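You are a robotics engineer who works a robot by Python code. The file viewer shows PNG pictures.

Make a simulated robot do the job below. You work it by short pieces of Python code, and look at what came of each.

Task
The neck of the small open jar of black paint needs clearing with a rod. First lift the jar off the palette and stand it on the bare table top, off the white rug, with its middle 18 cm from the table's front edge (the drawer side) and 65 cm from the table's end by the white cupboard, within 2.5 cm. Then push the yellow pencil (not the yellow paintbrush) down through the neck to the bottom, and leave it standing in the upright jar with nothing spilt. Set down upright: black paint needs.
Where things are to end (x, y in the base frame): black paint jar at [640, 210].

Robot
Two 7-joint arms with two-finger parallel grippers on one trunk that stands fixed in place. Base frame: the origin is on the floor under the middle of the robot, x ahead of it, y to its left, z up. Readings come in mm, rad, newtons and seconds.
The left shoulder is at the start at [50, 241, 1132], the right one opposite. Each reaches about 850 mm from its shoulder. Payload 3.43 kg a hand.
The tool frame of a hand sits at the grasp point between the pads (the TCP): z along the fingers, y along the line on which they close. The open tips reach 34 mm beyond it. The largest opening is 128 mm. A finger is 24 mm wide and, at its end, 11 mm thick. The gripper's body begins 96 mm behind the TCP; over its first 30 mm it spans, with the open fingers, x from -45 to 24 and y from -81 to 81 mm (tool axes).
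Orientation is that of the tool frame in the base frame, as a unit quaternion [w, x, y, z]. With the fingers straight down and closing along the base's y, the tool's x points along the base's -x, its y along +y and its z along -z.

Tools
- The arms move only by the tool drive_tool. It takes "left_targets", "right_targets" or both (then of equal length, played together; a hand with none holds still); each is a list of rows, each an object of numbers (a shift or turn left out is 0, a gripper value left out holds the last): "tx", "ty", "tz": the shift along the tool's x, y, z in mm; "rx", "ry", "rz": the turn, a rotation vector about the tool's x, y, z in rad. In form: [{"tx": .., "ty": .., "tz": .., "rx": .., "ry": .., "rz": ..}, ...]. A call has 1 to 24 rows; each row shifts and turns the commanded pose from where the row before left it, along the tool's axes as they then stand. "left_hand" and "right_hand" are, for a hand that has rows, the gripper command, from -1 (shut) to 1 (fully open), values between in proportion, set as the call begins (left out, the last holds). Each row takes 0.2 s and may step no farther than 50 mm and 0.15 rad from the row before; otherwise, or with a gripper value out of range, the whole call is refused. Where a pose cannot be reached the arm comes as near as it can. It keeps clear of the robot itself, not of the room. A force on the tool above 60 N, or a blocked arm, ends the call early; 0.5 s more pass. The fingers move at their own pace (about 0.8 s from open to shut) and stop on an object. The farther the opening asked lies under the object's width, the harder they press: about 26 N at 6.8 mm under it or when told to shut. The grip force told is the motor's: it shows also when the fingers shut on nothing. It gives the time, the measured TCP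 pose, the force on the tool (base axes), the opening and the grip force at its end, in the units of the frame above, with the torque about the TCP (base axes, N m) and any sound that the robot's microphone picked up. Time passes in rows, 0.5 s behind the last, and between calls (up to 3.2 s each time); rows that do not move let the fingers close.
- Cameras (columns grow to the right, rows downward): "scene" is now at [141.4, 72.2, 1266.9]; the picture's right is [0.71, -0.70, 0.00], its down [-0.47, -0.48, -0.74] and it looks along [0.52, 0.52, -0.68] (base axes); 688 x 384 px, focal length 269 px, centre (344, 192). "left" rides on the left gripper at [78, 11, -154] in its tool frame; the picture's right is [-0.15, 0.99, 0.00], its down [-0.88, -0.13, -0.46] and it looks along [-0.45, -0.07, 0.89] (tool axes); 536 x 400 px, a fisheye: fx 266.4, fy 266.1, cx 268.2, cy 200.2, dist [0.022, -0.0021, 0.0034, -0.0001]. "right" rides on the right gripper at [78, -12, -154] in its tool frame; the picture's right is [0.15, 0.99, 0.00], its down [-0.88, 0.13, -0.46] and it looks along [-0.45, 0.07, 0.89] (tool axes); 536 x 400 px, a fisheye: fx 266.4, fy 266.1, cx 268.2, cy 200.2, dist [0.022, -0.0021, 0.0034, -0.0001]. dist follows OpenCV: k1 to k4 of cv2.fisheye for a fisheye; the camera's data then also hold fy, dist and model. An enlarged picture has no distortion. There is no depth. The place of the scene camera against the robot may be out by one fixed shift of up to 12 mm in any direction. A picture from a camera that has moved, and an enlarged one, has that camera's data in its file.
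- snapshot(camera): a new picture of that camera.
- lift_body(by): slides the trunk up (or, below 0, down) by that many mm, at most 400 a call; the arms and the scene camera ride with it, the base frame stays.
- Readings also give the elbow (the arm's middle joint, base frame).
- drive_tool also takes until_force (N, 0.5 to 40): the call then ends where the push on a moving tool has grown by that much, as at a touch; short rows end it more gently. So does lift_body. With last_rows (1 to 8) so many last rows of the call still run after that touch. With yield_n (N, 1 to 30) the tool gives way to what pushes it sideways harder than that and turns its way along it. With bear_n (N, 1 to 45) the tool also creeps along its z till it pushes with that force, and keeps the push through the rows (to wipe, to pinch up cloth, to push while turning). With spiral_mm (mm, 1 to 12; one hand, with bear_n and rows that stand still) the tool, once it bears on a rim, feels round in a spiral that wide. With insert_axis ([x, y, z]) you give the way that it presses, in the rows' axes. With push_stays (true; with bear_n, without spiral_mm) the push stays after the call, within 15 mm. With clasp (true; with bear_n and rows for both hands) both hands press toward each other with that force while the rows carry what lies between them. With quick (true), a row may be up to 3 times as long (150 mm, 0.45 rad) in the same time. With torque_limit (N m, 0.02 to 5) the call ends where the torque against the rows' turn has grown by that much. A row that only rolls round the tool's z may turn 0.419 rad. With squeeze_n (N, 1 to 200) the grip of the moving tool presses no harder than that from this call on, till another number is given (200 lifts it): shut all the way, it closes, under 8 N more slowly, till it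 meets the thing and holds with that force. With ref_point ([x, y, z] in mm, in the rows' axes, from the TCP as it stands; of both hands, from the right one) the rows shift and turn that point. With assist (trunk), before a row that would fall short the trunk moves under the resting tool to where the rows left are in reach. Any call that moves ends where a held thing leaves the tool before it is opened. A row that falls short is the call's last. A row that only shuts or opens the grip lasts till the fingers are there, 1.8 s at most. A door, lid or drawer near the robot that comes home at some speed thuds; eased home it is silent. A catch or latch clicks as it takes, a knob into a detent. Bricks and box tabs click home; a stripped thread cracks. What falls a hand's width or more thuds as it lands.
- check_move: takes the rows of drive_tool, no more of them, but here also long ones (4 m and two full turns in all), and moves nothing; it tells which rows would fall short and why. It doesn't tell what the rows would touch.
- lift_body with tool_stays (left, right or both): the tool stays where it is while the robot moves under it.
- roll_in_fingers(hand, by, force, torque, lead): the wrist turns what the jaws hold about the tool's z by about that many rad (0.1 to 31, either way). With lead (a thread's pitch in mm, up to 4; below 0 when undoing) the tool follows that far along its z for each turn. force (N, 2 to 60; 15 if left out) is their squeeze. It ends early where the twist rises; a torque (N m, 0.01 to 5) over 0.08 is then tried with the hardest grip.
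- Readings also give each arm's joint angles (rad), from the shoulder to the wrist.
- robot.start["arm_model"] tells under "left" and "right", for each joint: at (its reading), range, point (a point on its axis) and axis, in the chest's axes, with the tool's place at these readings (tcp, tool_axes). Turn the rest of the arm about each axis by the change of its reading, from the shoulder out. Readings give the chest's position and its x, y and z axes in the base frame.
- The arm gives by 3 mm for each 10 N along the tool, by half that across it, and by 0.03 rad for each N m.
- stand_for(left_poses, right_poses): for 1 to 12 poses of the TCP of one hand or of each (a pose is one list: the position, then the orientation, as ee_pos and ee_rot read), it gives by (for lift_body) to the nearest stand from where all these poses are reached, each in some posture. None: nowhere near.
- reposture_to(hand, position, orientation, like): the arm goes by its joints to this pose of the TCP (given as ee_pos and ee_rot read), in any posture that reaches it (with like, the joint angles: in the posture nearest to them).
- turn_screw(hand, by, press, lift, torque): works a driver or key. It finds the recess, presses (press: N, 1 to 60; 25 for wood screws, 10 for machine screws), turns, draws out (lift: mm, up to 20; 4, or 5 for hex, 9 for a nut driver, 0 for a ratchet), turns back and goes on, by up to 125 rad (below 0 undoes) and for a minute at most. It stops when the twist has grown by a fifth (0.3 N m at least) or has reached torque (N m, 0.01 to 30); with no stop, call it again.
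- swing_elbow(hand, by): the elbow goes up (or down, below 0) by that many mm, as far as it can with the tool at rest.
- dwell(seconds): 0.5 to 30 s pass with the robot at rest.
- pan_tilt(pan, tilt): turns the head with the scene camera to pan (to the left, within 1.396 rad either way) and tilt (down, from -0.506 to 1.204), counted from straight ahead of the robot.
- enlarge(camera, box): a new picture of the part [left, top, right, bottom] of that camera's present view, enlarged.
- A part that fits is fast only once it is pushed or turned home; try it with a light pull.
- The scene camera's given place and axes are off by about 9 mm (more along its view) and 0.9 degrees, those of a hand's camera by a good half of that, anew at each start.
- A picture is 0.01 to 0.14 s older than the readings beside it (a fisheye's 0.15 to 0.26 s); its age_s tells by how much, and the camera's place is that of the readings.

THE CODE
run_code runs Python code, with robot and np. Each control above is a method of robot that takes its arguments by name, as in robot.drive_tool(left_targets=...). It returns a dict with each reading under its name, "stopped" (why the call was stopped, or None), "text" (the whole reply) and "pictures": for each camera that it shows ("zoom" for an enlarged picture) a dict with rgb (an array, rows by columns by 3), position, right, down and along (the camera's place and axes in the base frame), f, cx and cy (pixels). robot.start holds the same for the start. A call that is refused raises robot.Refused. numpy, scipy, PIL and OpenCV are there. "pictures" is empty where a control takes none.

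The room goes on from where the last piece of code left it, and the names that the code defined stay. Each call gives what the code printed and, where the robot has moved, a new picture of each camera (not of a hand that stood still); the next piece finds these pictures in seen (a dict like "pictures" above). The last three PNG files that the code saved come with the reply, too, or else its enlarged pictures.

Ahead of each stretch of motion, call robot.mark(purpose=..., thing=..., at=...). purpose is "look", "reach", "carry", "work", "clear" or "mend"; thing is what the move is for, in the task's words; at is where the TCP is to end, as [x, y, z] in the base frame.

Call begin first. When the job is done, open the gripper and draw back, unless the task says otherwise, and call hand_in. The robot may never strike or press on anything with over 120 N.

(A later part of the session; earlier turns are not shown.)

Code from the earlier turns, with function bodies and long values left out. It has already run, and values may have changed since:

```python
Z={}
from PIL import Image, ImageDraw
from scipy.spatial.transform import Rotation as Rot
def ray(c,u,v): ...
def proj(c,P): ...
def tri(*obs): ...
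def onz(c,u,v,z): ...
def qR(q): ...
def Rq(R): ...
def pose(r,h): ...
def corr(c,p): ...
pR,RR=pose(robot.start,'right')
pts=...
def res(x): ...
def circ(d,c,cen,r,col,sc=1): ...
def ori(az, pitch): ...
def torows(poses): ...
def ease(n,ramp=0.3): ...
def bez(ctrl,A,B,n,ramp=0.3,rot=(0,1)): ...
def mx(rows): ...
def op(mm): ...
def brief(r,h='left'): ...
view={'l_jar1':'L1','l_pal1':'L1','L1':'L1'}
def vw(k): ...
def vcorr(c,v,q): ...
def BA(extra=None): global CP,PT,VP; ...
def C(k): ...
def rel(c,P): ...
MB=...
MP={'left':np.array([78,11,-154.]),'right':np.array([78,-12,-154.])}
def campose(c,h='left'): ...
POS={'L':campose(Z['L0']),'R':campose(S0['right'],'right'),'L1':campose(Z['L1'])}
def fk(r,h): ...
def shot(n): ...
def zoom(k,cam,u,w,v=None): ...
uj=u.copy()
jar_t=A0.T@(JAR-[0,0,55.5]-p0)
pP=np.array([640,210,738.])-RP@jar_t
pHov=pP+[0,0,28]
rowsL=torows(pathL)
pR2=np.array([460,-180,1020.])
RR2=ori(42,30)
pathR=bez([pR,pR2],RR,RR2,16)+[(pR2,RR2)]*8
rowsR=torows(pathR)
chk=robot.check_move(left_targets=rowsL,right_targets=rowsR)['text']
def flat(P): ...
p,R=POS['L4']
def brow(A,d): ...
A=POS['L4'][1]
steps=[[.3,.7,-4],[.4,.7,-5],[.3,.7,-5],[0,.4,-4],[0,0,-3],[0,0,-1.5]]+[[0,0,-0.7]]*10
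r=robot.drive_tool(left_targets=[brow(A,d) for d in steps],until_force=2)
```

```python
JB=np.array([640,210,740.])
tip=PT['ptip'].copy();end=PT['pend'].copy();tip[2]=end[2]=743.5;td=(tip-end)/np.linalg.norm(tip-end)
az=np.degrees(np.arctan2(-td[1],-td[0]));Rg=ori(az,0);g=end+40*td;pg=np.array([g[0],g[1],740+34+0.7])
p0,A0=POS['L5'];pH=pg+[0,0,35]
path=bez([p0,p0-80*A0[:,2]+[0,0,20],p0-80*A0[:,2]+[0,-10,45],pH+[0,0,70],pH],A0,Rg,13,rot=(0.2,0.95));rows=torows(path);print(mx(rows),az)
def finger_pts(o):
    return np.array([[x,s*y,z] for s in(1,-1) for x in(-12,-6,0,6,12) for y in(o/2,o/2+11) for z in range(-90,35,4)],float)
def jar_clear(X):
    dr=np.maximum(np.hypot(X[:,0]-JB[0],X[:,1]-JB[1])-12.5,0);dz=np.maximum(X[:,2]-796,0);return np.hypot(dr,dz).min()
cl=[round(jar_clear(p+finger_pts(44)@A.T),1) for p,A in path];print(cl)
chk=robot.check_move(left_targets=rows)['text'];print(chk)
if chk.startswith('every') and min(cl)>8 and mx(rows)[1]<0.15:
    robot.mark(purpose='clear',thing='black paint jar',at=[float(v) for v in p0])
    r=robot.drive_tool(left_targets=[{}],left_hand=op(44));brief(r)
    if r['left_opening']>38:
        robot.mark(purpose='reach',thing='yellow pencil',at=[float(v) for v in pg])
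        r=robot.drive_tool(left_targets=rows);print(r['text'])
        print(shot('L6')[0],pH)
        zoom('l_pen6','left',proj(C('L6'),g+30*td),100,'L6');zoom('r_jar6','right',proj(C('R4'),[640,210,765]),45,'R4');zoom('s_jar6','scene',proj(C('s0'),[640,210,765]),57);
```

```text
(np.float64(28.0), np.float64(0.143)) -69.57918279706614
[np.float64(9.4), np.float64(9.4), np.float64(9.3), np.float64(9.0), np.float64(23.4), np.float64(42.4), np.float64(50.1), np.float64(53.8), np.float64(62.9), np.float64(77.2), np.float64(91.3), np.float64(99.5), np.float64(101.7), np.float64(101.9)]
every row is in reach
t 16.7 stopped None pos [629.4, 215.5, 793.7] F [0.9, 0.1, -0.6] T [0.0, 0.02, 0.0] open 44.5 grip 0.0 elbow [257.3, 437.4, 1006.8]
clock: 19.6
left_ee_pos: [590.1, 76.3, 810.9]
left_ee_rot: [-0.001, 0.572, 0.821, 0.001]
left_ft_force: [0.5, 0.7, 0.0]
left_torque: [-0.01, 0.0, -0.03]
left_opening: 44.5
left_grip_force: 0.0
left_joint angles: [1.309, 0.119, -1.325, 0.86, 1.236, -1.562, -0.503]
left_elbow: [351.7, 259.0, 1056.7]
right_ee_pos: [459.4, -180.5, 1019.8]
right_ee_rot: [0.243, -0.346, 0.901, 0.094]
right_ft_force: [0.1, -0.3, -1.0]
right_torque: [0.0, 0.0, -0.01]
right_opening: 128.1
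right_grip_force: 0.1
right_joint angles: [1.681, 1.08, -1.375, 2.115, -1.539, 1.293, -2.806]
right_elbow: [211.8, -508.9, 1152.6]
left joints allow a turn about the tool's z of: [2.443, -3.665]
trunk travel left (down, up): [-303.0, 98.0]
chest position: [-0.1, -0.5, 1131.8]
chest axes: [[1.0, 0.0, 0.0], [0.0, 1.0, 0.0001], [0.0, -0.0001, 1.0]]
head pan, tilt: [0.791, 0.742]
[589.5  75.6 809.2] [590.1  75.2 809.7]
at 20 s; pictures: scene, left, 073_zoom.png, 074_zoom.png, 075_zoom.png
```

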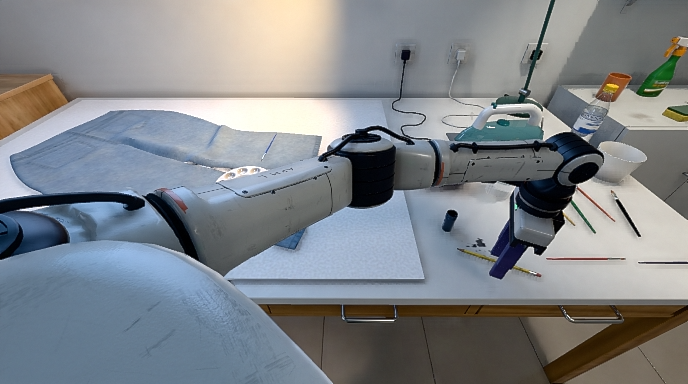

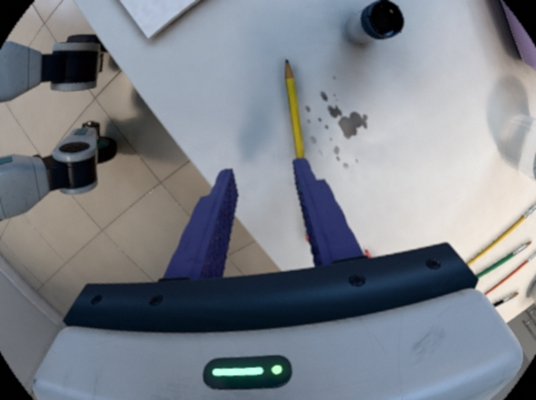

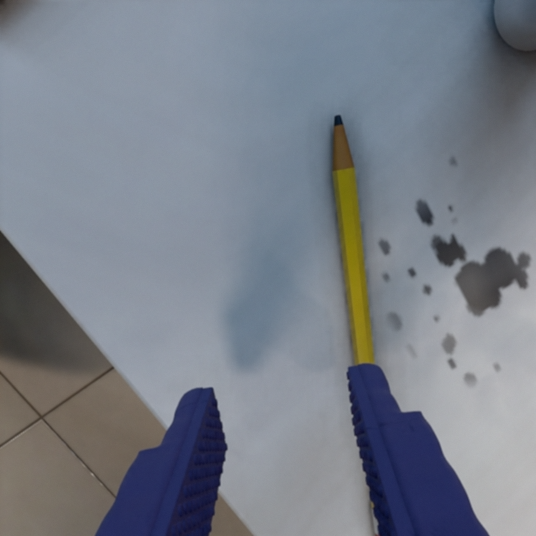

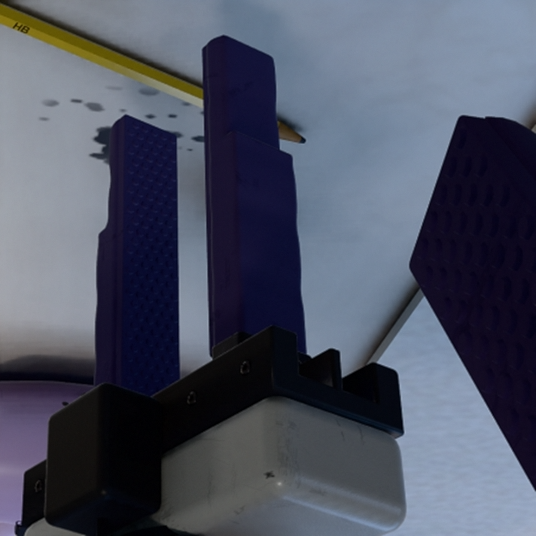

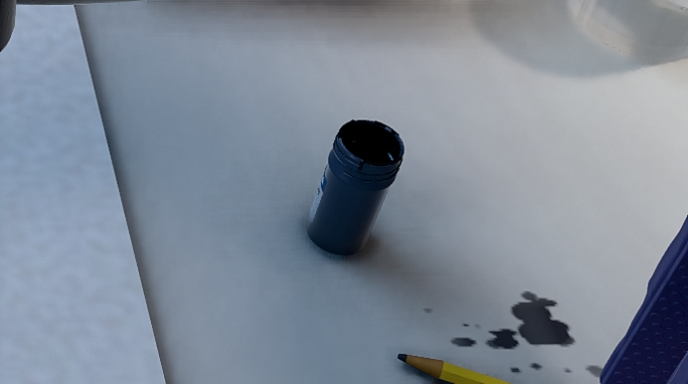

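```python
Z['s6']=robot.snapshot(camera='scene')['pictures']['scene']
zoom('s_pen6','scene',(500,260),57);zoom('r_pen6','right',proj(C('R4'),[620,90,745]),50,'R4');zoom('l_jar6','left',(378,35),40,'L6')
for n,k,u_,v_ in [('tip','l_pen6',337,116),('cone','l_pen6',344,170),('mid','l_pen6',363,360),('tip','s_jar6',398,356),('tip','r_jar6',305,141),('cone','s_jar6',442,371)]:
    print(n,k,onz(C(k),u_,v_,743.3))
print('stains',onz(C('l_pen6'),424,212,739.3),PT['st1'],onz(C('l_pen6'),394,321,739.3),PT['st2'])
```

```text
tip l_pen6 [588.2 167.1 743.3]
cone l_pen6 [594.3 152.2 743.3]
mid l_pen6 [617.8  89.1 743.3]
tip s_jar6 [598.  158.9 743.3]
tip r_jar6 [590.8 163.9 743.3]
cone s_jar6 [603.6 143.4 743.3]
stains [625.8 145.  739.3] [626.6 144.5 739.2] [626.3 105.4 739.3] [627.  105.  739.2]
at 20 s; pictures: 078_zoom.png, 079_zoom.png, 080_zoom.png
```

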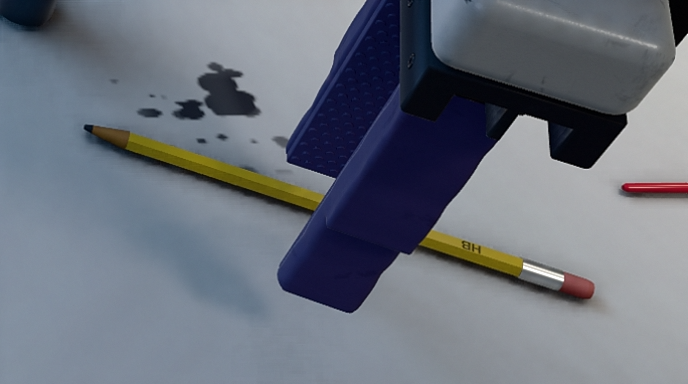

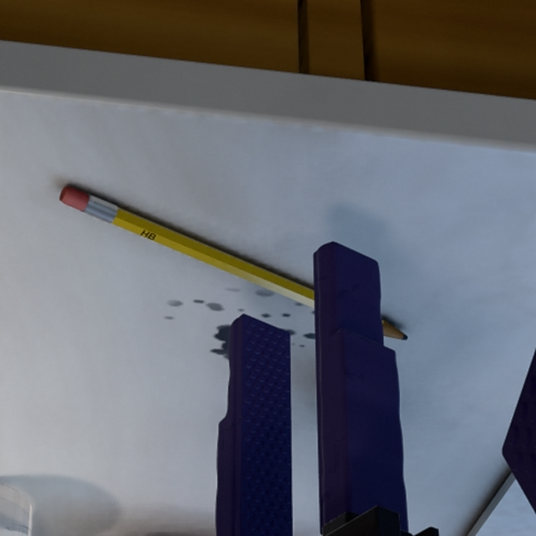

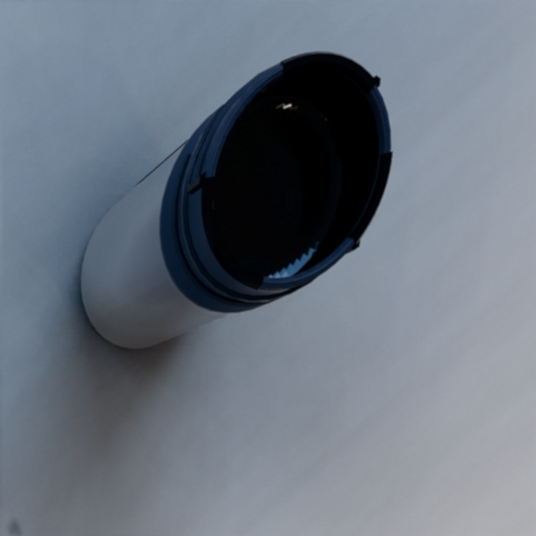

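```python
for n,k,u_,v_ in [('tip','s_pen6',84,127),('tip','r_pen6',408,338),('end','s_pen6',594,290),('end','r_pen6',62,193),('cone','s_pen6',129,141),('fer','s_pen6',522,268),('fer','r_pen6',116,216)]:
    print(n,k,onz(C(k),u_,v_,743.3),Z[k]['age_s'])
zoom('l_pen6b','left',proj(C('L6'),g+30*td),100,'L6');zoom('s_pen6b','scene',(500,260),57);
```

```text
tip s_pen6 [597.8 158.8 743.3] 0.035
tip r_pen6 [590.5 164.4 743.3] 0.202
end s_pen6 [662.4  -5.3 743.3] 0.035
end r_pen6 [653.7   0.8 743.3] 0.202
cone s_pen6 [604.1 143.3 743.3] 0.035
fer s_pen6 [653.5  16.1 743.3] 0.035
fer r_pen6 [644.9  24.3 743.3] 0.202
at 20 s; pictures: 081_zoom.png, 082_zoom.png
```

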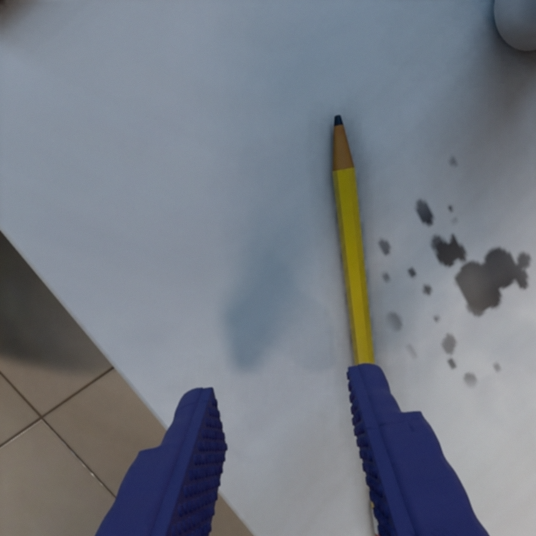

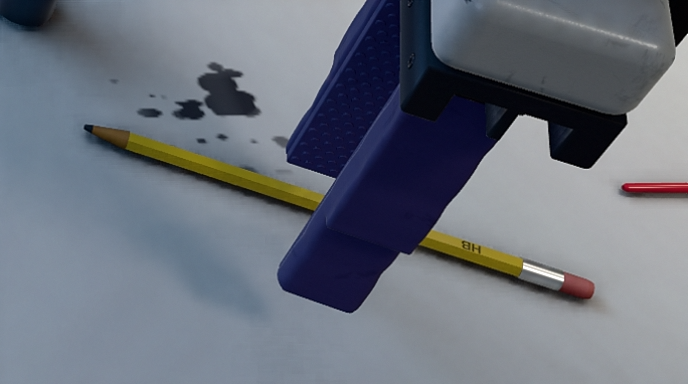

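```python
r=robot.dwell(seconds=1.0);brief(r)
print(shot('L7')[0])
zoom('l_pen7','left',(330,170),110,'L7');zoom('s_pen7','scene',(505,260),57);zoom('r_pen7','right',proj(C('R4'),[630,80,745]),50,'R4');
```

```text
t 20.9 stopped None pos [590.2, 76.6, 811.3] F [-0.7, 0.7, 0.3] T [-0.02, -0.04, 0.0] open 44.5 grip 0.0 elbow [351.1, 259.9, 1056.4]
[589.6  75.9 809.3]
at 21 s; pictures: scene, 085_zoom.png, 086_zoom.png, 087_zoom.png
```

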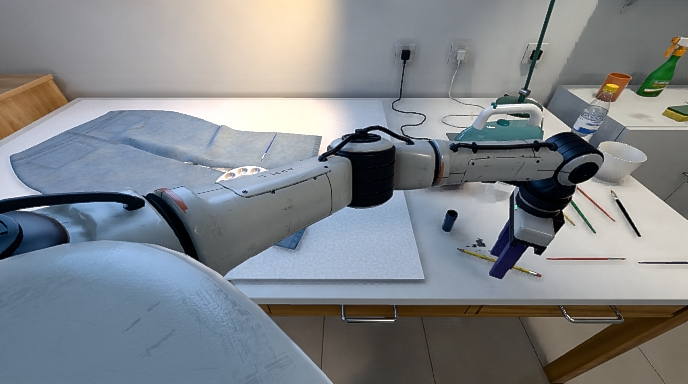

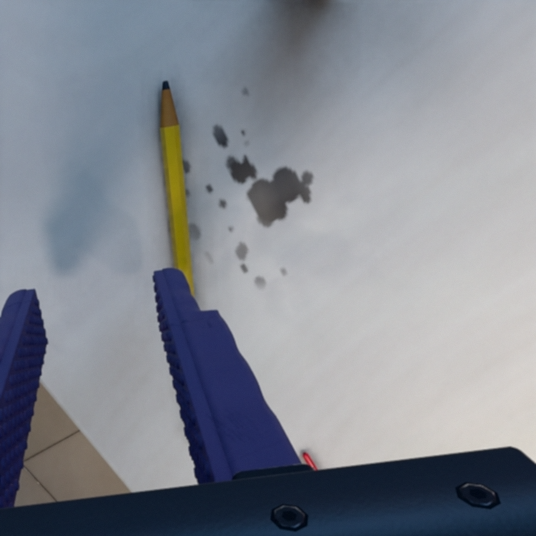

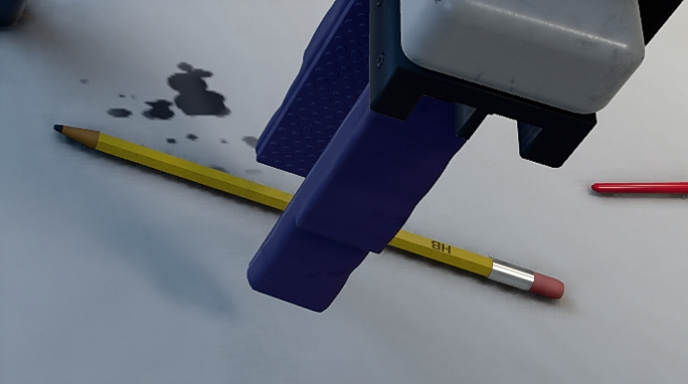

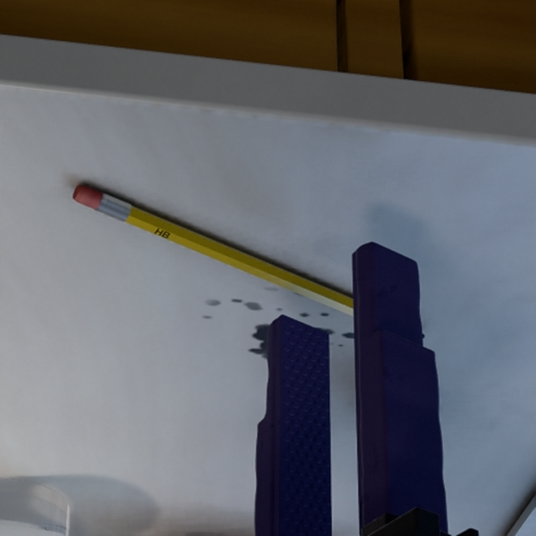

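```python
for n,k,u_,v_ in [('tip','s_pen7',54,127),('tip','l_pen7',165,82),('tip','r_pen7',425,335),('end','s_pen7',564,290),('end','r_pen7',75,191),('cone','s_pen7',99,141),('cone','l_pen7',170,126),('mid','l_pen7',182,265),('fer','s_pen7',492,268),('fer','r_pen7',130,214)]:
    print(n,k,onz(C(k),u_,v_,743.3))
m=robot.start['arm_model']['left'];P_=np.array(m['point']);ax=np.array(m['axis'][3])
for q4 in (0.035,0.1,0.2,0.3,0.4,0.5,0.6,0.86):
    w=P_[3]+Rot.from_rotvec(ax*(q4-m['at'][3])).apply(P_[5]-P_[3]);print(q4,np.linalg.norm(w-P_[1]))
tip=np.array([597.8,159,743.5]);end=np.array([662.4,-5.3,743.5]);td=(tip-end)/np.linalg.norm(tip-end);az=np.degrees(np.arctan2(-td[1],-td[0]))
def grasp(s_,pitch,roll):
    A=ori(az,pitch)@Rot.from_euler('x',-roll,degrees=True).as_matrix();return tip-s_*td-31.3*A[:,2],A
print(grasp(100,0,5)[1][:,2])
for s_,pi_,ro in [(90,0,0),(100,0,3),(110,2,3),(110,3,4),(120,3,4),(120,4,5),(130,4,5),(130,5,6)]:
    p,A=grasp(s_,pi_,ro);w=p-236*A[:,2]-[50,241,1132]
    print(s_,pi_,ro,round(np.hypot(*w[:2])),round(np.linalg.norm(w)),robot.check_move(left_targets=torows([POS['L7'],(p+[0,0,20],A),(p,A)]))['text'],robot.stand_for(left_poses=[[float(v) for v in p]+Rq(A)])['text'])
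# housing outline
ims=[]
for k,v in (('s_hand','L1'),('s_jar2','L2')):
    im=Image.fromarray(np.clip((Z[k]['rgb']/255.)**0.6*255,0,255).astype('uint8')).resize((1376,768),Image.BICUBIC);d=ImageDraw.Draw(im);p,R=POS[v]
    cs={(a,b,c_):proj(C(k),p+R@(MP['left']+MB['left']@[a*16,b*16,-c_*30]))*2 for a in(-1,1) for b in(-1,1) for c_ in(0,1)}
    for i in cs:
        for j in cs:
            if sum(x!=y for x,y in zip(i,j))==1: d.line([*cs[i],*cs[j]],fill='red')
    ims.append(np.array(im.crop((0,250,600,768))))
Image.fromarray(np.hstack(ims)).save('ov.png')
```

```text
tip s_pen7 [597.7 158.9 743.3]
tip l_pen7 [598.5 159.  743.3]
tip r_pen7 [597.5 157.1 743.3]
end s_pen7 [662.3  -5.2 743.3]
end r_pen7 [661.4  -5.5 743.3]
cone s_pen7 [604.1 143.3 743.3]
cone l_pen7 [604.4 144.4 743.3]
mid l_pen7 [624.4  90.6 743.3]
fer s_pen7 [653.4  16.1 743.3]
fer r_pen7 [652.4  18.  743.3]
0.035 610.6012866585168
0.1 611.2323992856327
0.2 610.9430161408089
0.3 609.1269004437285
0.4 605.788595487934
0.5 600.9364526732531
0.6 594.5826108237894
0.86 571.1593975068059
[ 0.1  0.  -1. ]
90 0 0 604 616 left hand would fall short: row 2 (row 2: the arm is stretched; short by 10.0 mm and 0.0 rad; the last pose is in reach with the trunk moved by -50.0 mm; with assist the robot looks for a place from which the rows are in reach) by: None
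100 0 3 599 611 every row is in reach by: None
110 2 3 600 612 every row is in reach by: None
110 3 4 593 605 every row is in reach by: None
120 3 4 599 612 every row is in reach by: None
120 4 5 593 605 every row is in reach by: None
130 4 5 599 612 every row is in reach by: None
130 5 6 593 605 every row is in reach by: None
at 21 s; pictures: scene, ov.png
```

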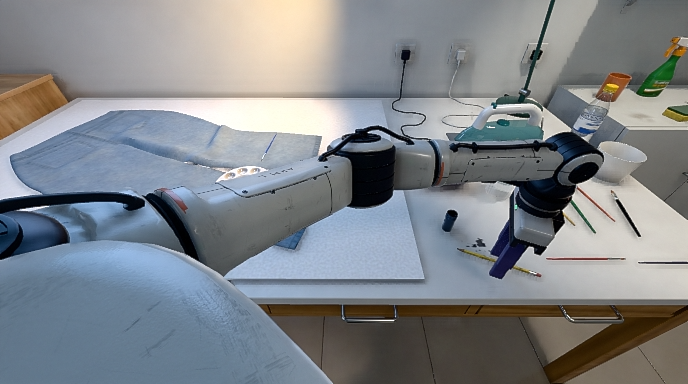

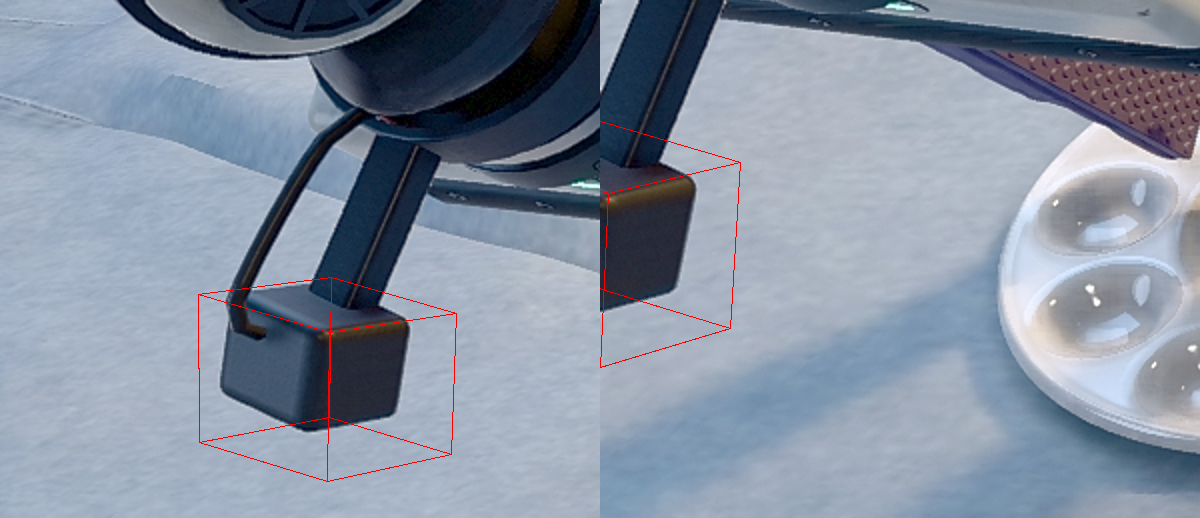

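```python
pg,Rg=grasp(112,3,4);p0,A0=POS['L7'];pH=pg+[0,0,13]
path=bez([p0,[pH[0]-4,pH[1]+2,p0[2]-3],pH],A0,Rg,5,ramp=0.35);rows=torows(path);print(mx(rows))
robot.mark(purpose='reach',thing='yellow pencil',at=[float(v) for v in pg])
r=robot.drive_tool(left_targets=rows,left_hand=op(18));print(r['text'])
p,R=shot('L8');print(p,pH,Rot.from_matrix(R.T@Rg).as_rotvec()*1000)
zoom('l_pen8','left',(262,150),95,'L8');zoom('s_pen8','scene',(505,260),57);zoom('r_pen8','right',proj(C('R4'),[630,80,745]),50,'R4');
```

```text
(np.float64(17.8), np.float64(0.028))
clock: 22.4
left_ee_pos: [636.5, 57.0, 788.3]
left_ee_rot: [0.043, 0.563, 0.826, 0.013]
left_ft_force: [0.8, 0.4, 0.8]
left_torque: [-0.02, 0.02, 0.01]
left_opening: 20.5
left_grip_force: 0.1
left_joint angles: [1.323, -0.086, -1.309, 0.447, 1.192, -1.381, -0.674]
left_elbow: [348.2, 196.6, 1058.3]
right_ee_pos: [459.3, -180.3, 1019.9]
right_ee_rot: [0.243, -0.346, 0.901, 0.094]
right_ft_force: [-1.2, 0.3, -0.4]
right_torque: [0.03, 0.01, -0.02]
right_opening: 128.1
right_grip_force: 0.1
right_joint angles: [1.681, 1.08, -1.375, 2.115, -1.539, 1.293, -2.806]
right_elbow: [211.8, -508.9, 1152.6]
left joints allow a turn about the tool's z of: [2.269, -3.665]
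trunk travel left (down, up): [-303.0, 98.0]
chest position: [-0.1, -0.4, 1131.8]
chest axes: [[1.0, 0.0, 0.0], [0.0, 1.0, -0.0001], [0.0, 0.0001, 1.0]]
head pan, tilt: [0.791, 0.742]
[637.8  55.3 786.9] [636.2  55.5 787.7] [-1.2  4.3 -0.6]
at 22 s; pictures: scene, left, 108_zoom.png, 109_zoom.png, 110_zoom.png
```

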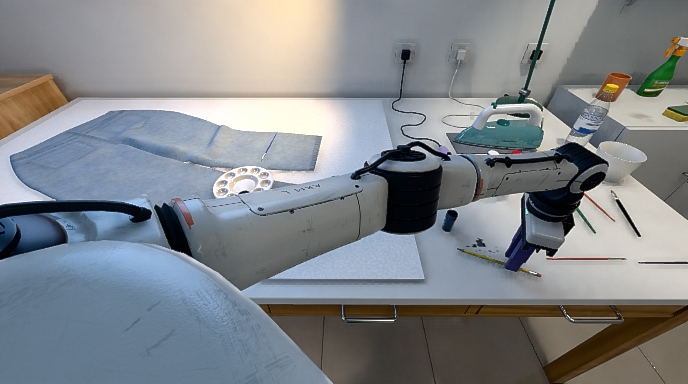

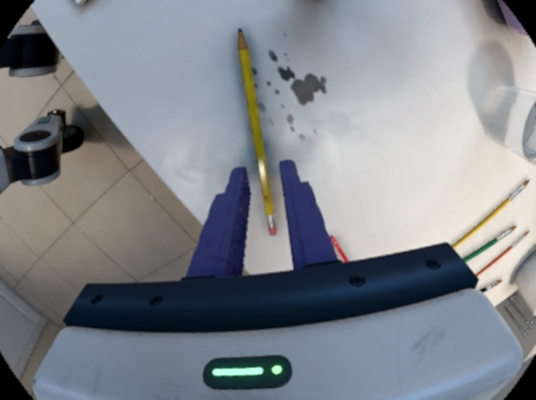

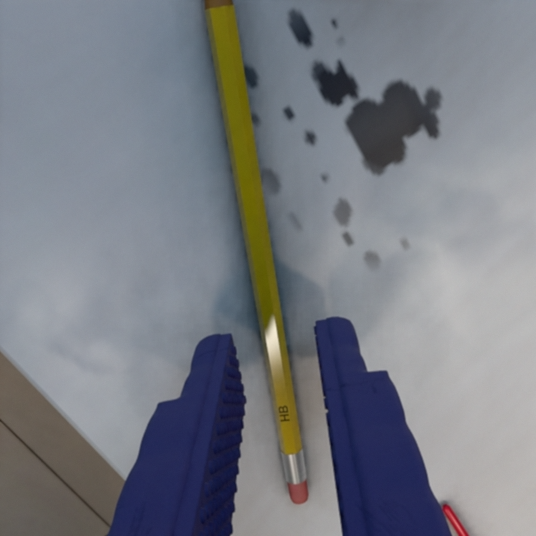

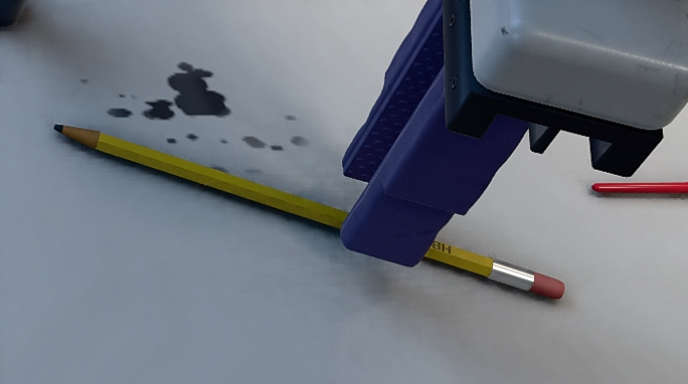

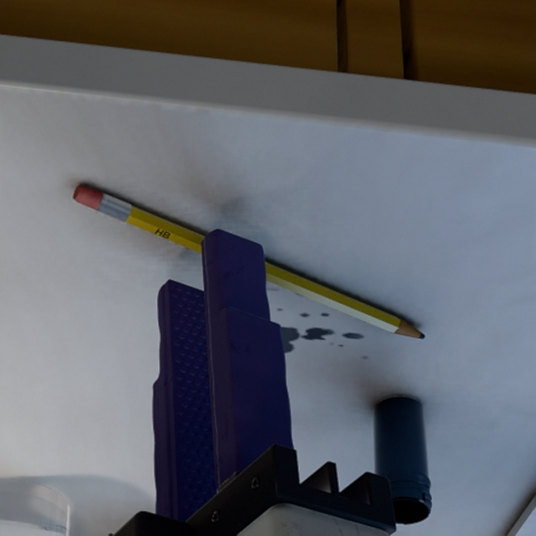

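```python
p,R=POS['L8']
a_=R.T@(onz(C('l_pen8'),220,8,743.3)-(p-[0,0,12]));b_=R.T@(onz(C('l_pen8'),293,456,743.3)-(p-[0,0,12]));print(a_,b_)
dy=float(np.interp(0,[b_[0],a_[0]],[b_[1],a_[1]]));print(dy)
yh=R[:,1].copy();yh[2]=0
if abs(dy)<4:
    steps=[yh*dy*.5+[0,0,-3],yh*dy*.5+[0,0,-4],[0,0,-2.5],[0,0,-1.2]]+[[0,0,-0.6]]*12
    r=robot.drive_tool(left_targets=[brow(R,d) for d in steps],until_force=2);print(r['text'])
    p,R=shot('L9');print(p,pg,[(p+R@[x,y,34])[2].round(1) for x in(12,-12) for y in(-19,-9,3.5,9)])
    zoom('l_pen9','left',(264,185),50,'L9');zoom('s_pen9','scene',(505,260),57);zoom('r_pen9','right',proj(C('R4'),[638,55,750]),35,'R4');
```

```text
[95.4  0.6 26.3] [-42.5  -0.7  34.1]
-0.27511477462758444
clock: 24.5
left_ee_pos: [636.8, 55.1, 775.6]
left_ee_rot: [0.043, 0.563, 0.826, 0.013]
left_ft_force: [-0.3, 0.5, -0.8]
left_torque: [-0.03, -0.01, 0.04]
left_opening: 17.7
left_grip_force: 0.0
left_joint angles: [1.309, -0.117, -1.307, 0.386, 1.187, -1.351, -0.702]
left_elbow: [347.4, 185.5, 1060.5]
right_ee_pos: [459.3, -180.4, 1019.8]
right_ee_rot: [0.243, -0.346, 0.902, 0.094]
right_ft_force: [0.0, 0.0, 1.0]
right_torque: [-0.01, 0.0, -0.01]
right_opening: 128.1
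right_grip_force: 0.0
right_joint angles: [1.681, 1.08, -1.375, 2.115, -1.539, 1.293, -2.806]
right_elbow: [211.8, -508.9, 1152.6]
left joints allow a turn about the tool's z of: [2.269, -3.665]
trunk travel left (down, up): [-303.0, 98.0]
chest position: [-0.1, -0.4, 1131.7]
chest axes: [[1.0, 0.0, 0.0], [0.0, 1.0, 0.0], [0.0, 0.0, 1.0]]
head pan, tilt: [0.791, 0.742]
stopped in row 8 (left hand): the force on the tool changed by as much as was asked; the commanded pose now lies on the row's line, as far along as the tool got
[637.4  55.2 775.2] [636.2  55.5 774.7] [np.float64(739.4), np.float64(740.0), np.float64(740.9), np.float64(741.3), np.float64(740.7), np.float64(741.4), np.float64(742.2), np.float64(742.6)]
at 25 s; pictures: scene, left, 114_zoom.png, 115_zoom.png, 116_zoom.png
```

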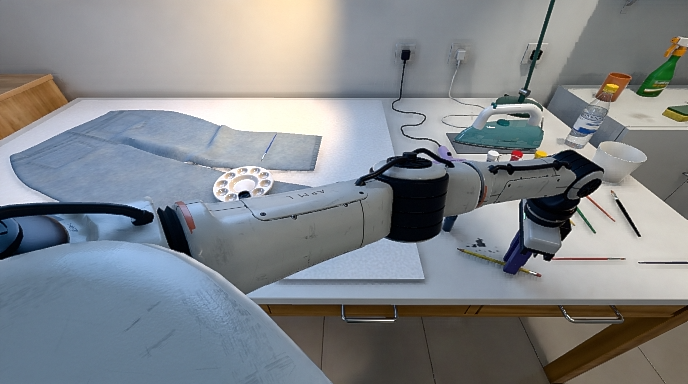

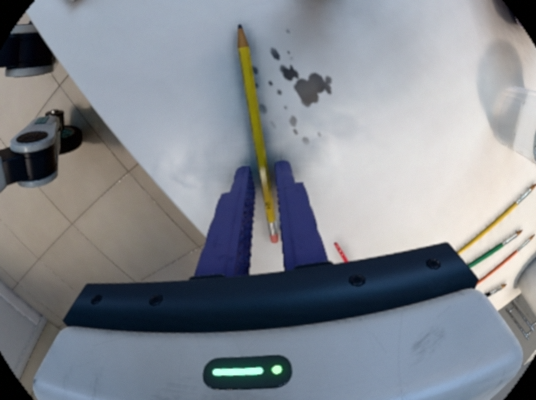

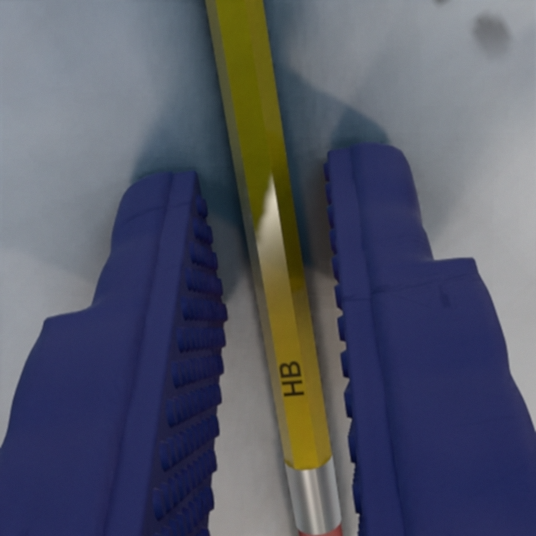

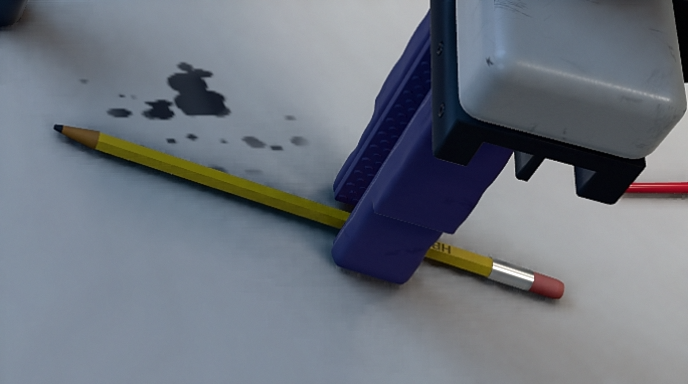

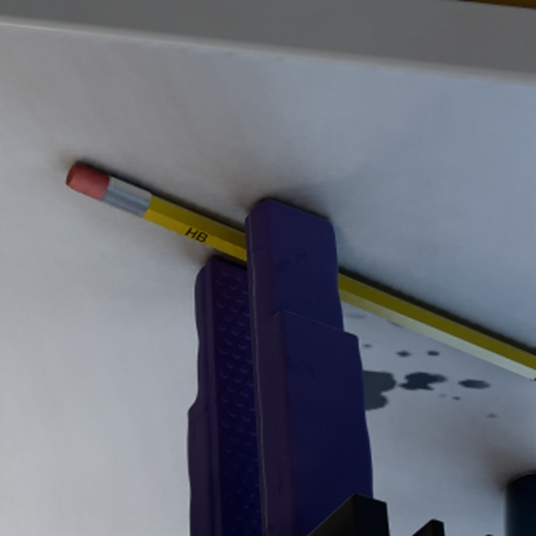

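```python
p,R=POS['L9']
r=robot.drive_tool(left_targets=[{},{},brow(R,[0,0,-0.25]),brow(R,[0,0,-0.25]),{},{},{}],left_hand=-1,squeeze_n=14);brief(r);print(r['left_mean force'])
p,R=shot('L10');print(p)
zoom('l_pen10','left',(264,185),50,'L10');zoom('s_pen10','scene',(505,260),57);zoom('r_pen10','right',proj(C('R4'),[630,80,745]),50,'R4');
```

```text
t 26.7 stopped None pos [636.9, 55.1, 775.5] F [-0.7, 0.0, 1.6] T [0.0, -0.01, -0.02] open 6.6 grip 20.8 elbow [347.4, 185.5, 1060.5]
[-0.14, 0.18, 2.15]
[637.6  55.3 775.1]
at 27 s; pictures: scene, left, 120_zoom.png, 121_zoom.png, 122_zoom.png
```

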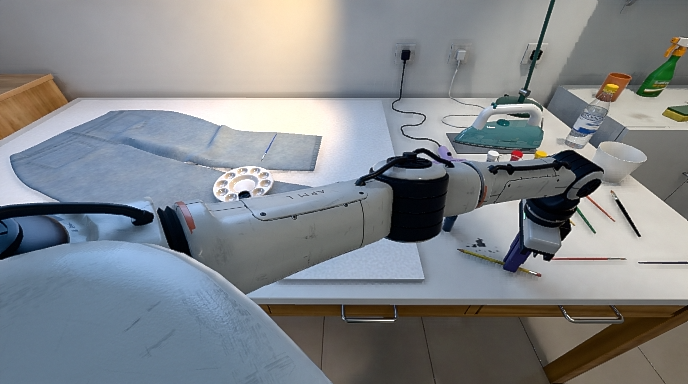

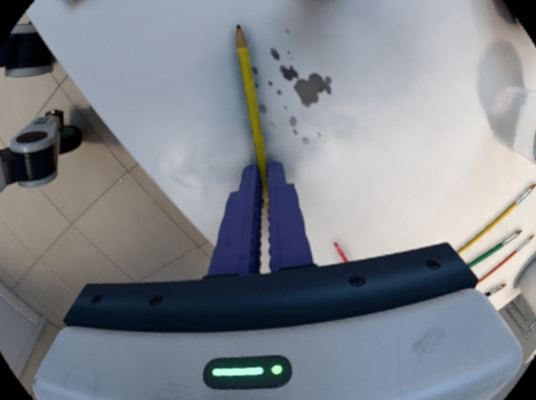

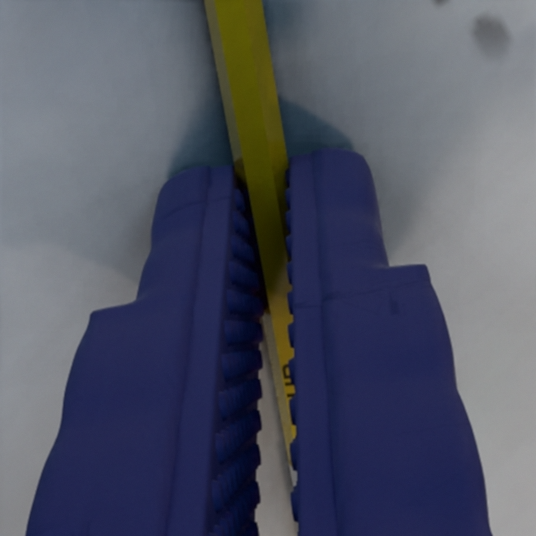

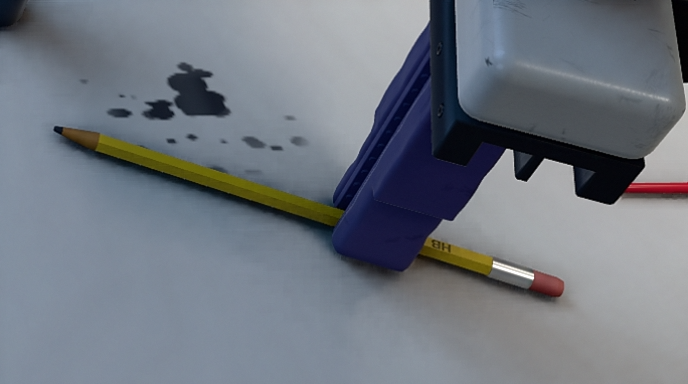

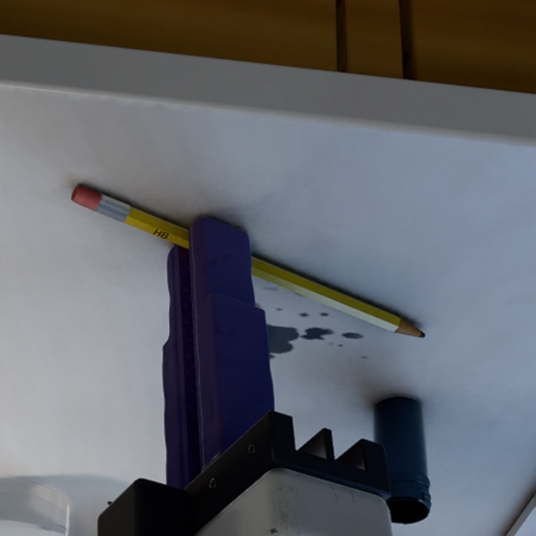

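```python
p0,A0=POS['L10']
tip0=onz(C('L10'),238,25.5,743.5);print(tip0,onz(C('s_pen10'),54,129,743.5))
tip_t=A0.T@(np.array([597.6,158.8,743.5])-p0);end_t=A0.T@(np.array([663,-5,743.5])-p0);print(tip_t,end_t)
JT=tri((C('s_jar6'),370,142),(C('l_jar6'),297,170))[0];print('rim',JT)
Ri=ori(-45,86);ax_=Ri@(end_t-tip_t);ax_/=np.linalg.norm(ax_);print('axis',ax_*100)
fw=np.array([1,-1,0])/2**.5
tipH=np.array([JT[0],JT[1],814.])-1*fw;t0=p0+A0@tip_t
tp=bez([t0,t0+[0,0,85],tipH+[-25,-30,35],tipH+[0,0,25],tipH],A0,Ri,18,ramp=0.28,rot=(0.08,0.96))
path=[(t_-A@tip_t,A) for t_,A in tp];rows=torows(path);print(mx(rows))
hous=np.array([MP['left']+MB['left']@[a*13,b*12,-c_*29] for a in(-1,1) for b in(-1,1) for c_ in(0,1)])
pen=np.linspace(tip_t,end_t,30)
print([int(jar_clear(p+np.vstack([hous,pen])@A.T)) for p,A in path]);print([int((p+np.vstack([hous,pen,finger_pts(7)])@A.T)[:,2].min()) for p,A in path])
pI=path[-1][0]-[0,0,73];print('housing low at the end',(pI+hous@Ri.T)[:,2].min())
chk=robot.check_move(left_targets=torows(path+[(pI,Ri),(pI-70*fw+[0,0,30],Ri)]))['text'];print(chk)
if chk.startswith('every') and mx(rows)[1]<0.15:
    robot.mark(purpose='carry',thing='yellow pencil',at=[float(v) for v in path[-1][0]])
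    r=robot.drive_tool(left_targets=rows);print(r['text'])
    p,R=shot('L11');print(p,path[-1][0],'tip',p+R@tip_t)
    zoom('l_11','left',(245,50),50,'L11');zoom('s_11','scene',proj(C('s0'),[640,210,805]),57);zoom('r_11','right',proj(C('R4'),[640,210,830]),45,'R4');
```

```text
[598.7 158.7 743.5] [596.8 158.4 743.5]
[112.6  -1.3  25.2] [-63.5  -0.7  35.3]
rim [640.6 209.7 795.6]
axis [ 9.2 -8.8 99.2]
(np.float64(25.2), np.float64(0.13))
[53, 53, 53, 53, 53, 52, 51, 48, 46, 44, 44, 43, 41, 38, 33, 27, 22, 19, 18]
[739, 740, 744, 749, 761, 771, 782, 793, 804, 814, 824, 831, 834, 834, 829, 823, 818, 815, 814]
housing low at the end 763.9124035579837
every row is in reach
clock: 30.4
left_ee_pos: [628.0, 223.0, 929.2]
left_ee_rot: [0.629, 0.279, 0.677, -0.26]
left_ft_force: [-0.5, -0.2, 0.2]
left_torque: [0.04, 0.0, 0.01]
left_opening: 6.6
left_grip_force: 20.2
left_joint angles: [0.438, 0.733, -0.382, 1.494, 2.073, -0.586, -1.25]
left_elbow: [166.6, 440.8, 923.7]
right_ee_pos: [459.3, -180.5, 1019.7]
right_ee_rot: [0.243, -0.346, 0.902, 0.094]
right_ft_force: [-0.2, 0.1, 0.0]
right_torque: [-0.01, 0.02, 0.0]
right_opening: 128.1
right_grip_force: 0.1
right_joint angles: [1.681, 1.08, -1.374, 2.115, -1.539, 1.295, -2.806]
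right_elbow: [211.8, -508.9, 1152.6]
left joints allow a turn about the tool's z of: [1.745, -4.712]
trunk travel left (down, up): [-303.0, 98.0]
chest position: [0.0, -0.4, 1131.2]
chest axes: [[1.0, 0.0001, -0.0001], [-0.0001, 1.0, 0.0], [0.0001, 0.0, 1.0]]
head pan, tilt: [0.791, 0.742]
[628.8 222.4 929.9] [628.6 223.5 928.1] tip [639.8 209.4 815.8]
at 30 s; pictures: scene, left, 127_zoom.png, 128_zoom.png, 129_zoom.png
```

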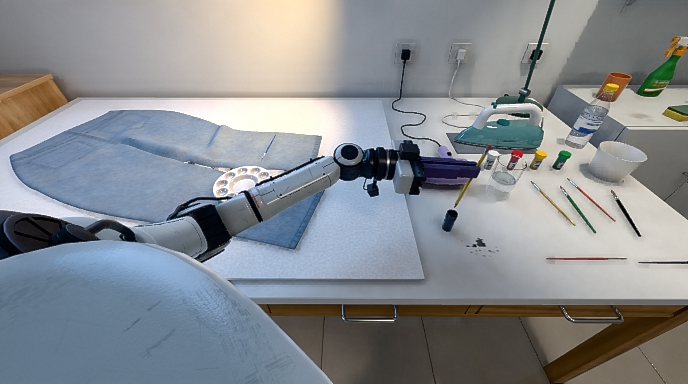

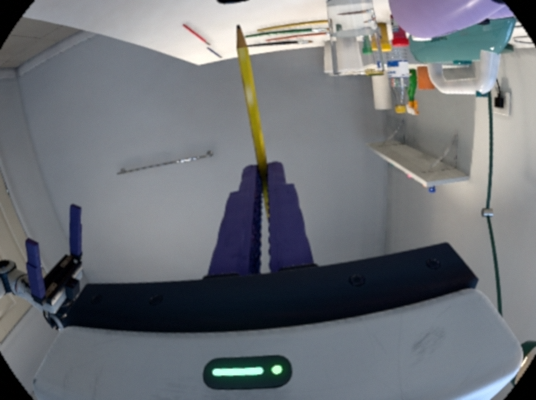

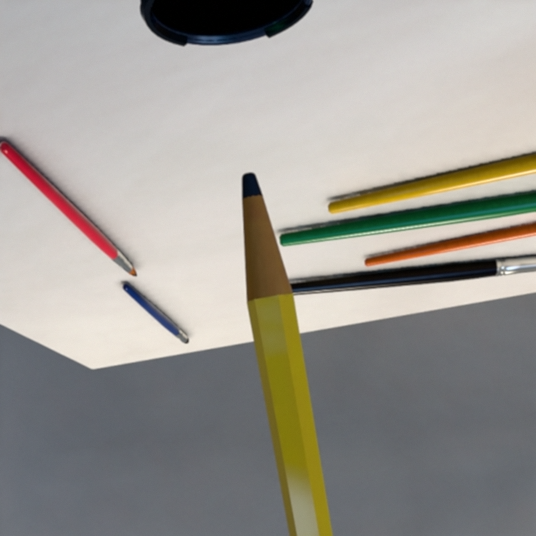

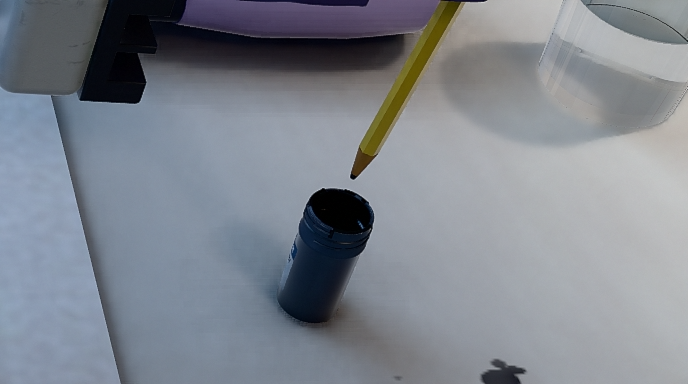

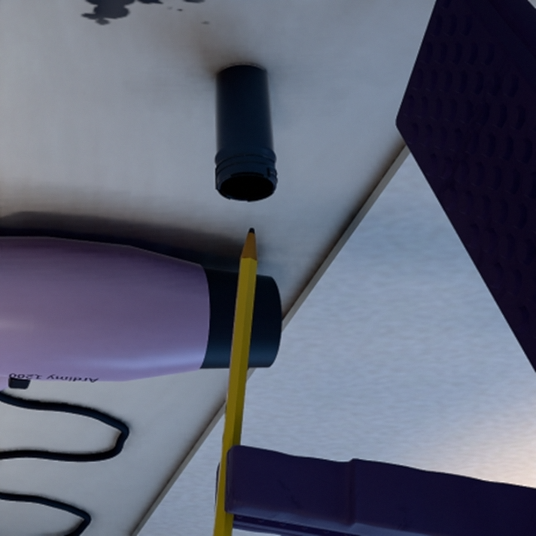

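```python
T_,e=tri((C('l_11'),248,174),(C('s_11'),352,179),(C('r_11'),252,229));print('tip',T_,e)
J_,e=tri((C('l_11'),226,6),(C('s_11'),340,210),(C('r_11'),246.5,185));print('rim',J_,e)
K_,e=tri((C('l_11'),270,297),(C('s_11'),368,151),(C('r_11'),249,260));print('cone',K_,e)
sd_=np.array([1,1,0])/2**.5
print('tip-rim fwd,side,z',(T_-J_)@fw,(T_-J_)@sd_,(T_-J_)[2])
p,R=POS['L11'];ims=[]
for k in('l_11','s_11','r_11'):
    im=Image.fromarray(np.clip((Z[k]['rgb']/255.)**0.6*255,0,255).astype('uint8'));im=im.resize((im.width*2,im.height*2),Image.BICUBIC);d=ImageDraw.Draw(im)
    circ(d,C(k),J_,12.2,'red',2);circ(d,C(k),J_,10.5,'lime',2)
    for X in p+pen@R.T+(T_-p-R@tip_t):
        q=proj(C(k),X)*2;d.ellipse([q[0]-1.5,q[1]-1.5,q[0]+1.5,q[1]+1.5],fill='red')
    box={'l_11':(250,0,750,768),'s_11':(500,0,1000,768),'r_11':(250,304,750,1072)}[k];ims.append(np.array(im.crop(box)))
Image.fromarray(np.hstack(ims)).save('ov.png')
```

```text
tip [640.4 209.6 815.2] [0.9, 1.4, 0.5]
rim [642.1 209.5 794.6] [1.0, 0.6, 0.7]
cone [641.8 208.2 830.5] [1.3, 1.3, 0.2]
tip-rim fwd,side,z -1.3281786664325317 -1.0729009014553301 20.55929205647601
at 30 s; pictures: ov.png
```

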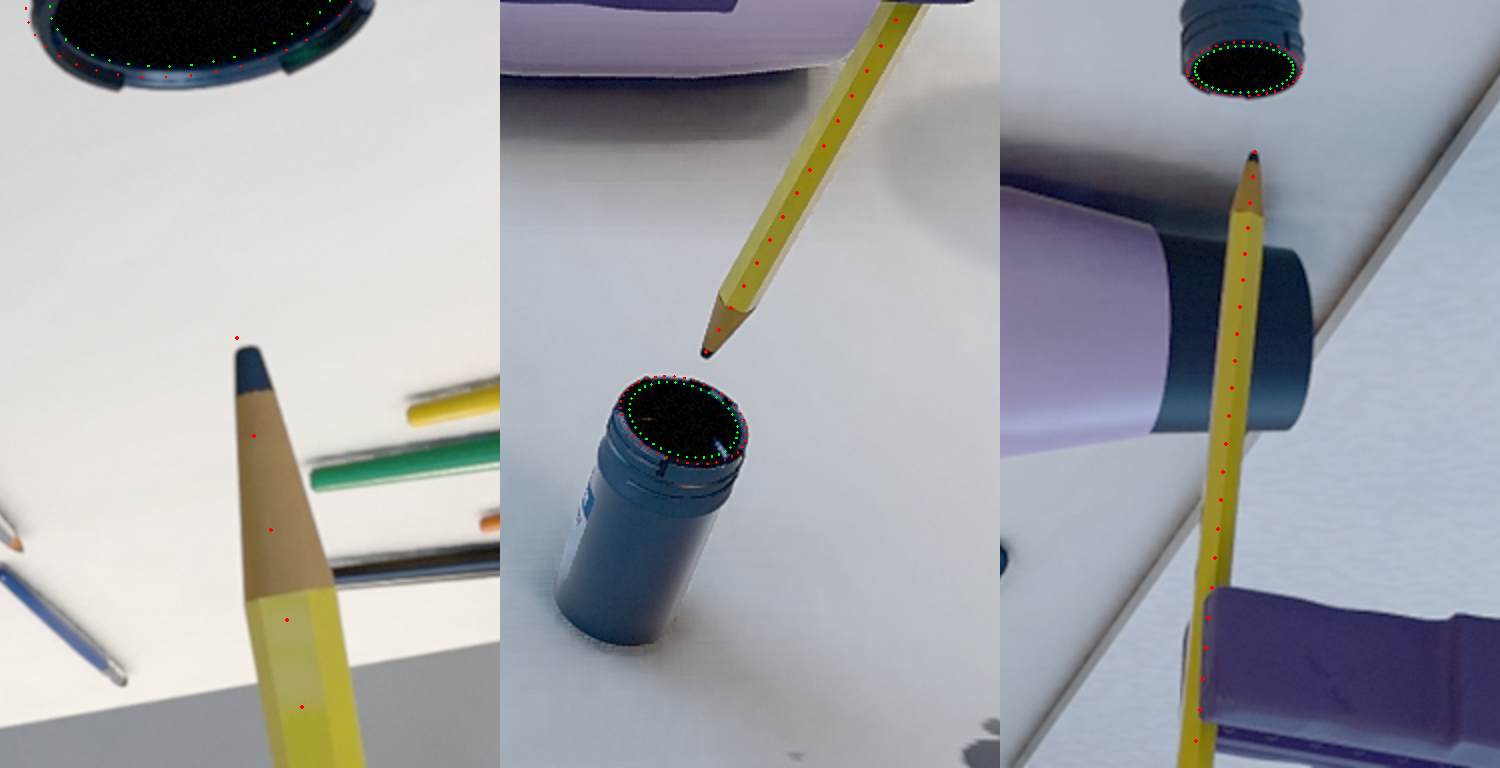

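```python
p,R=POS['L11']
robot.mark(purpose='work',thing='yellow pencil',at=[float(v) for v in p-[0,0,74]-1.7*fw+sd_])
dz=np.array([3,5,5,5,5,5,5,5,5,5,5,4,3.]);lat=-1.4*fw+1.0*sd_
steps=[lat*d_/dz.sum()+[0,0,-d_] for d_ in dz]
r=robot.drive_tool(left_targets=[brow(R,d_) for d_ in steps],until_force=3);print(r['text'])
p,R=shot('L12');print(p,'tip',p+R@tip_t)
zoom('l_12','left',(247,60),60,'L12');zoom('s_12','scene',proj(C('s0'),[640,210,805]),57);zoom('r_12','right',proj(C('R4'),[640,210,830]),45,'R4');
```

```text
clock: 33.4
left_ee_pos: [627.0, 225.9, 868.7]
left_ee_rot: [0.63, 0.279, 0.677, -0.26]
left_ft_force: [-0.3, 0.3, 0.4]
left_torque: [-0.01, 0.02, 0.0]
left_opening: 6.6
left_grip_force: 20.3
left_joint angles: [0.372, 0.613, -0.307, 1.347, 2.108, -0.675, -1.459]
left_elbow: [161.0, 411.8, 899.3]
right_ee_pos: [459.3, -180.4, 1019.7]
right_ee_rot: [0.243, -0.346, 0.902, 0.094]
right_ft_force: [0.0, 0.6, 0.2]
right_torque: [0.0, 0.02, 0.01]
right_opening: 128.1
right_grip_force: 0.1
right_joint angles: [1.681, 1.08, -1.374, 2.115, -1.539, 1.293, -2.806]
right_elbow: [211.8, -508.9, 1152.6]
left joints allow a turn about the tool's z of: [1.571, -4.887]
trunk travel left (down, up): [-303.0, 98.0]
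chest position: [-0.1, -0.4, 1131.3]
chest axes: [[1.0, 0.0, -0.0001], [0.0, 1.0, 0.0], [0.0001, 0.0, 1.0]]
head pan, tilt: [0.791, 0.742]
[627.1 225.5 869.5] tip [638.1 212.6 755.4]
at 33 s; pictures: scene, left, 133_zoom.png, 134_zoom.png, 135_zoom.png
```

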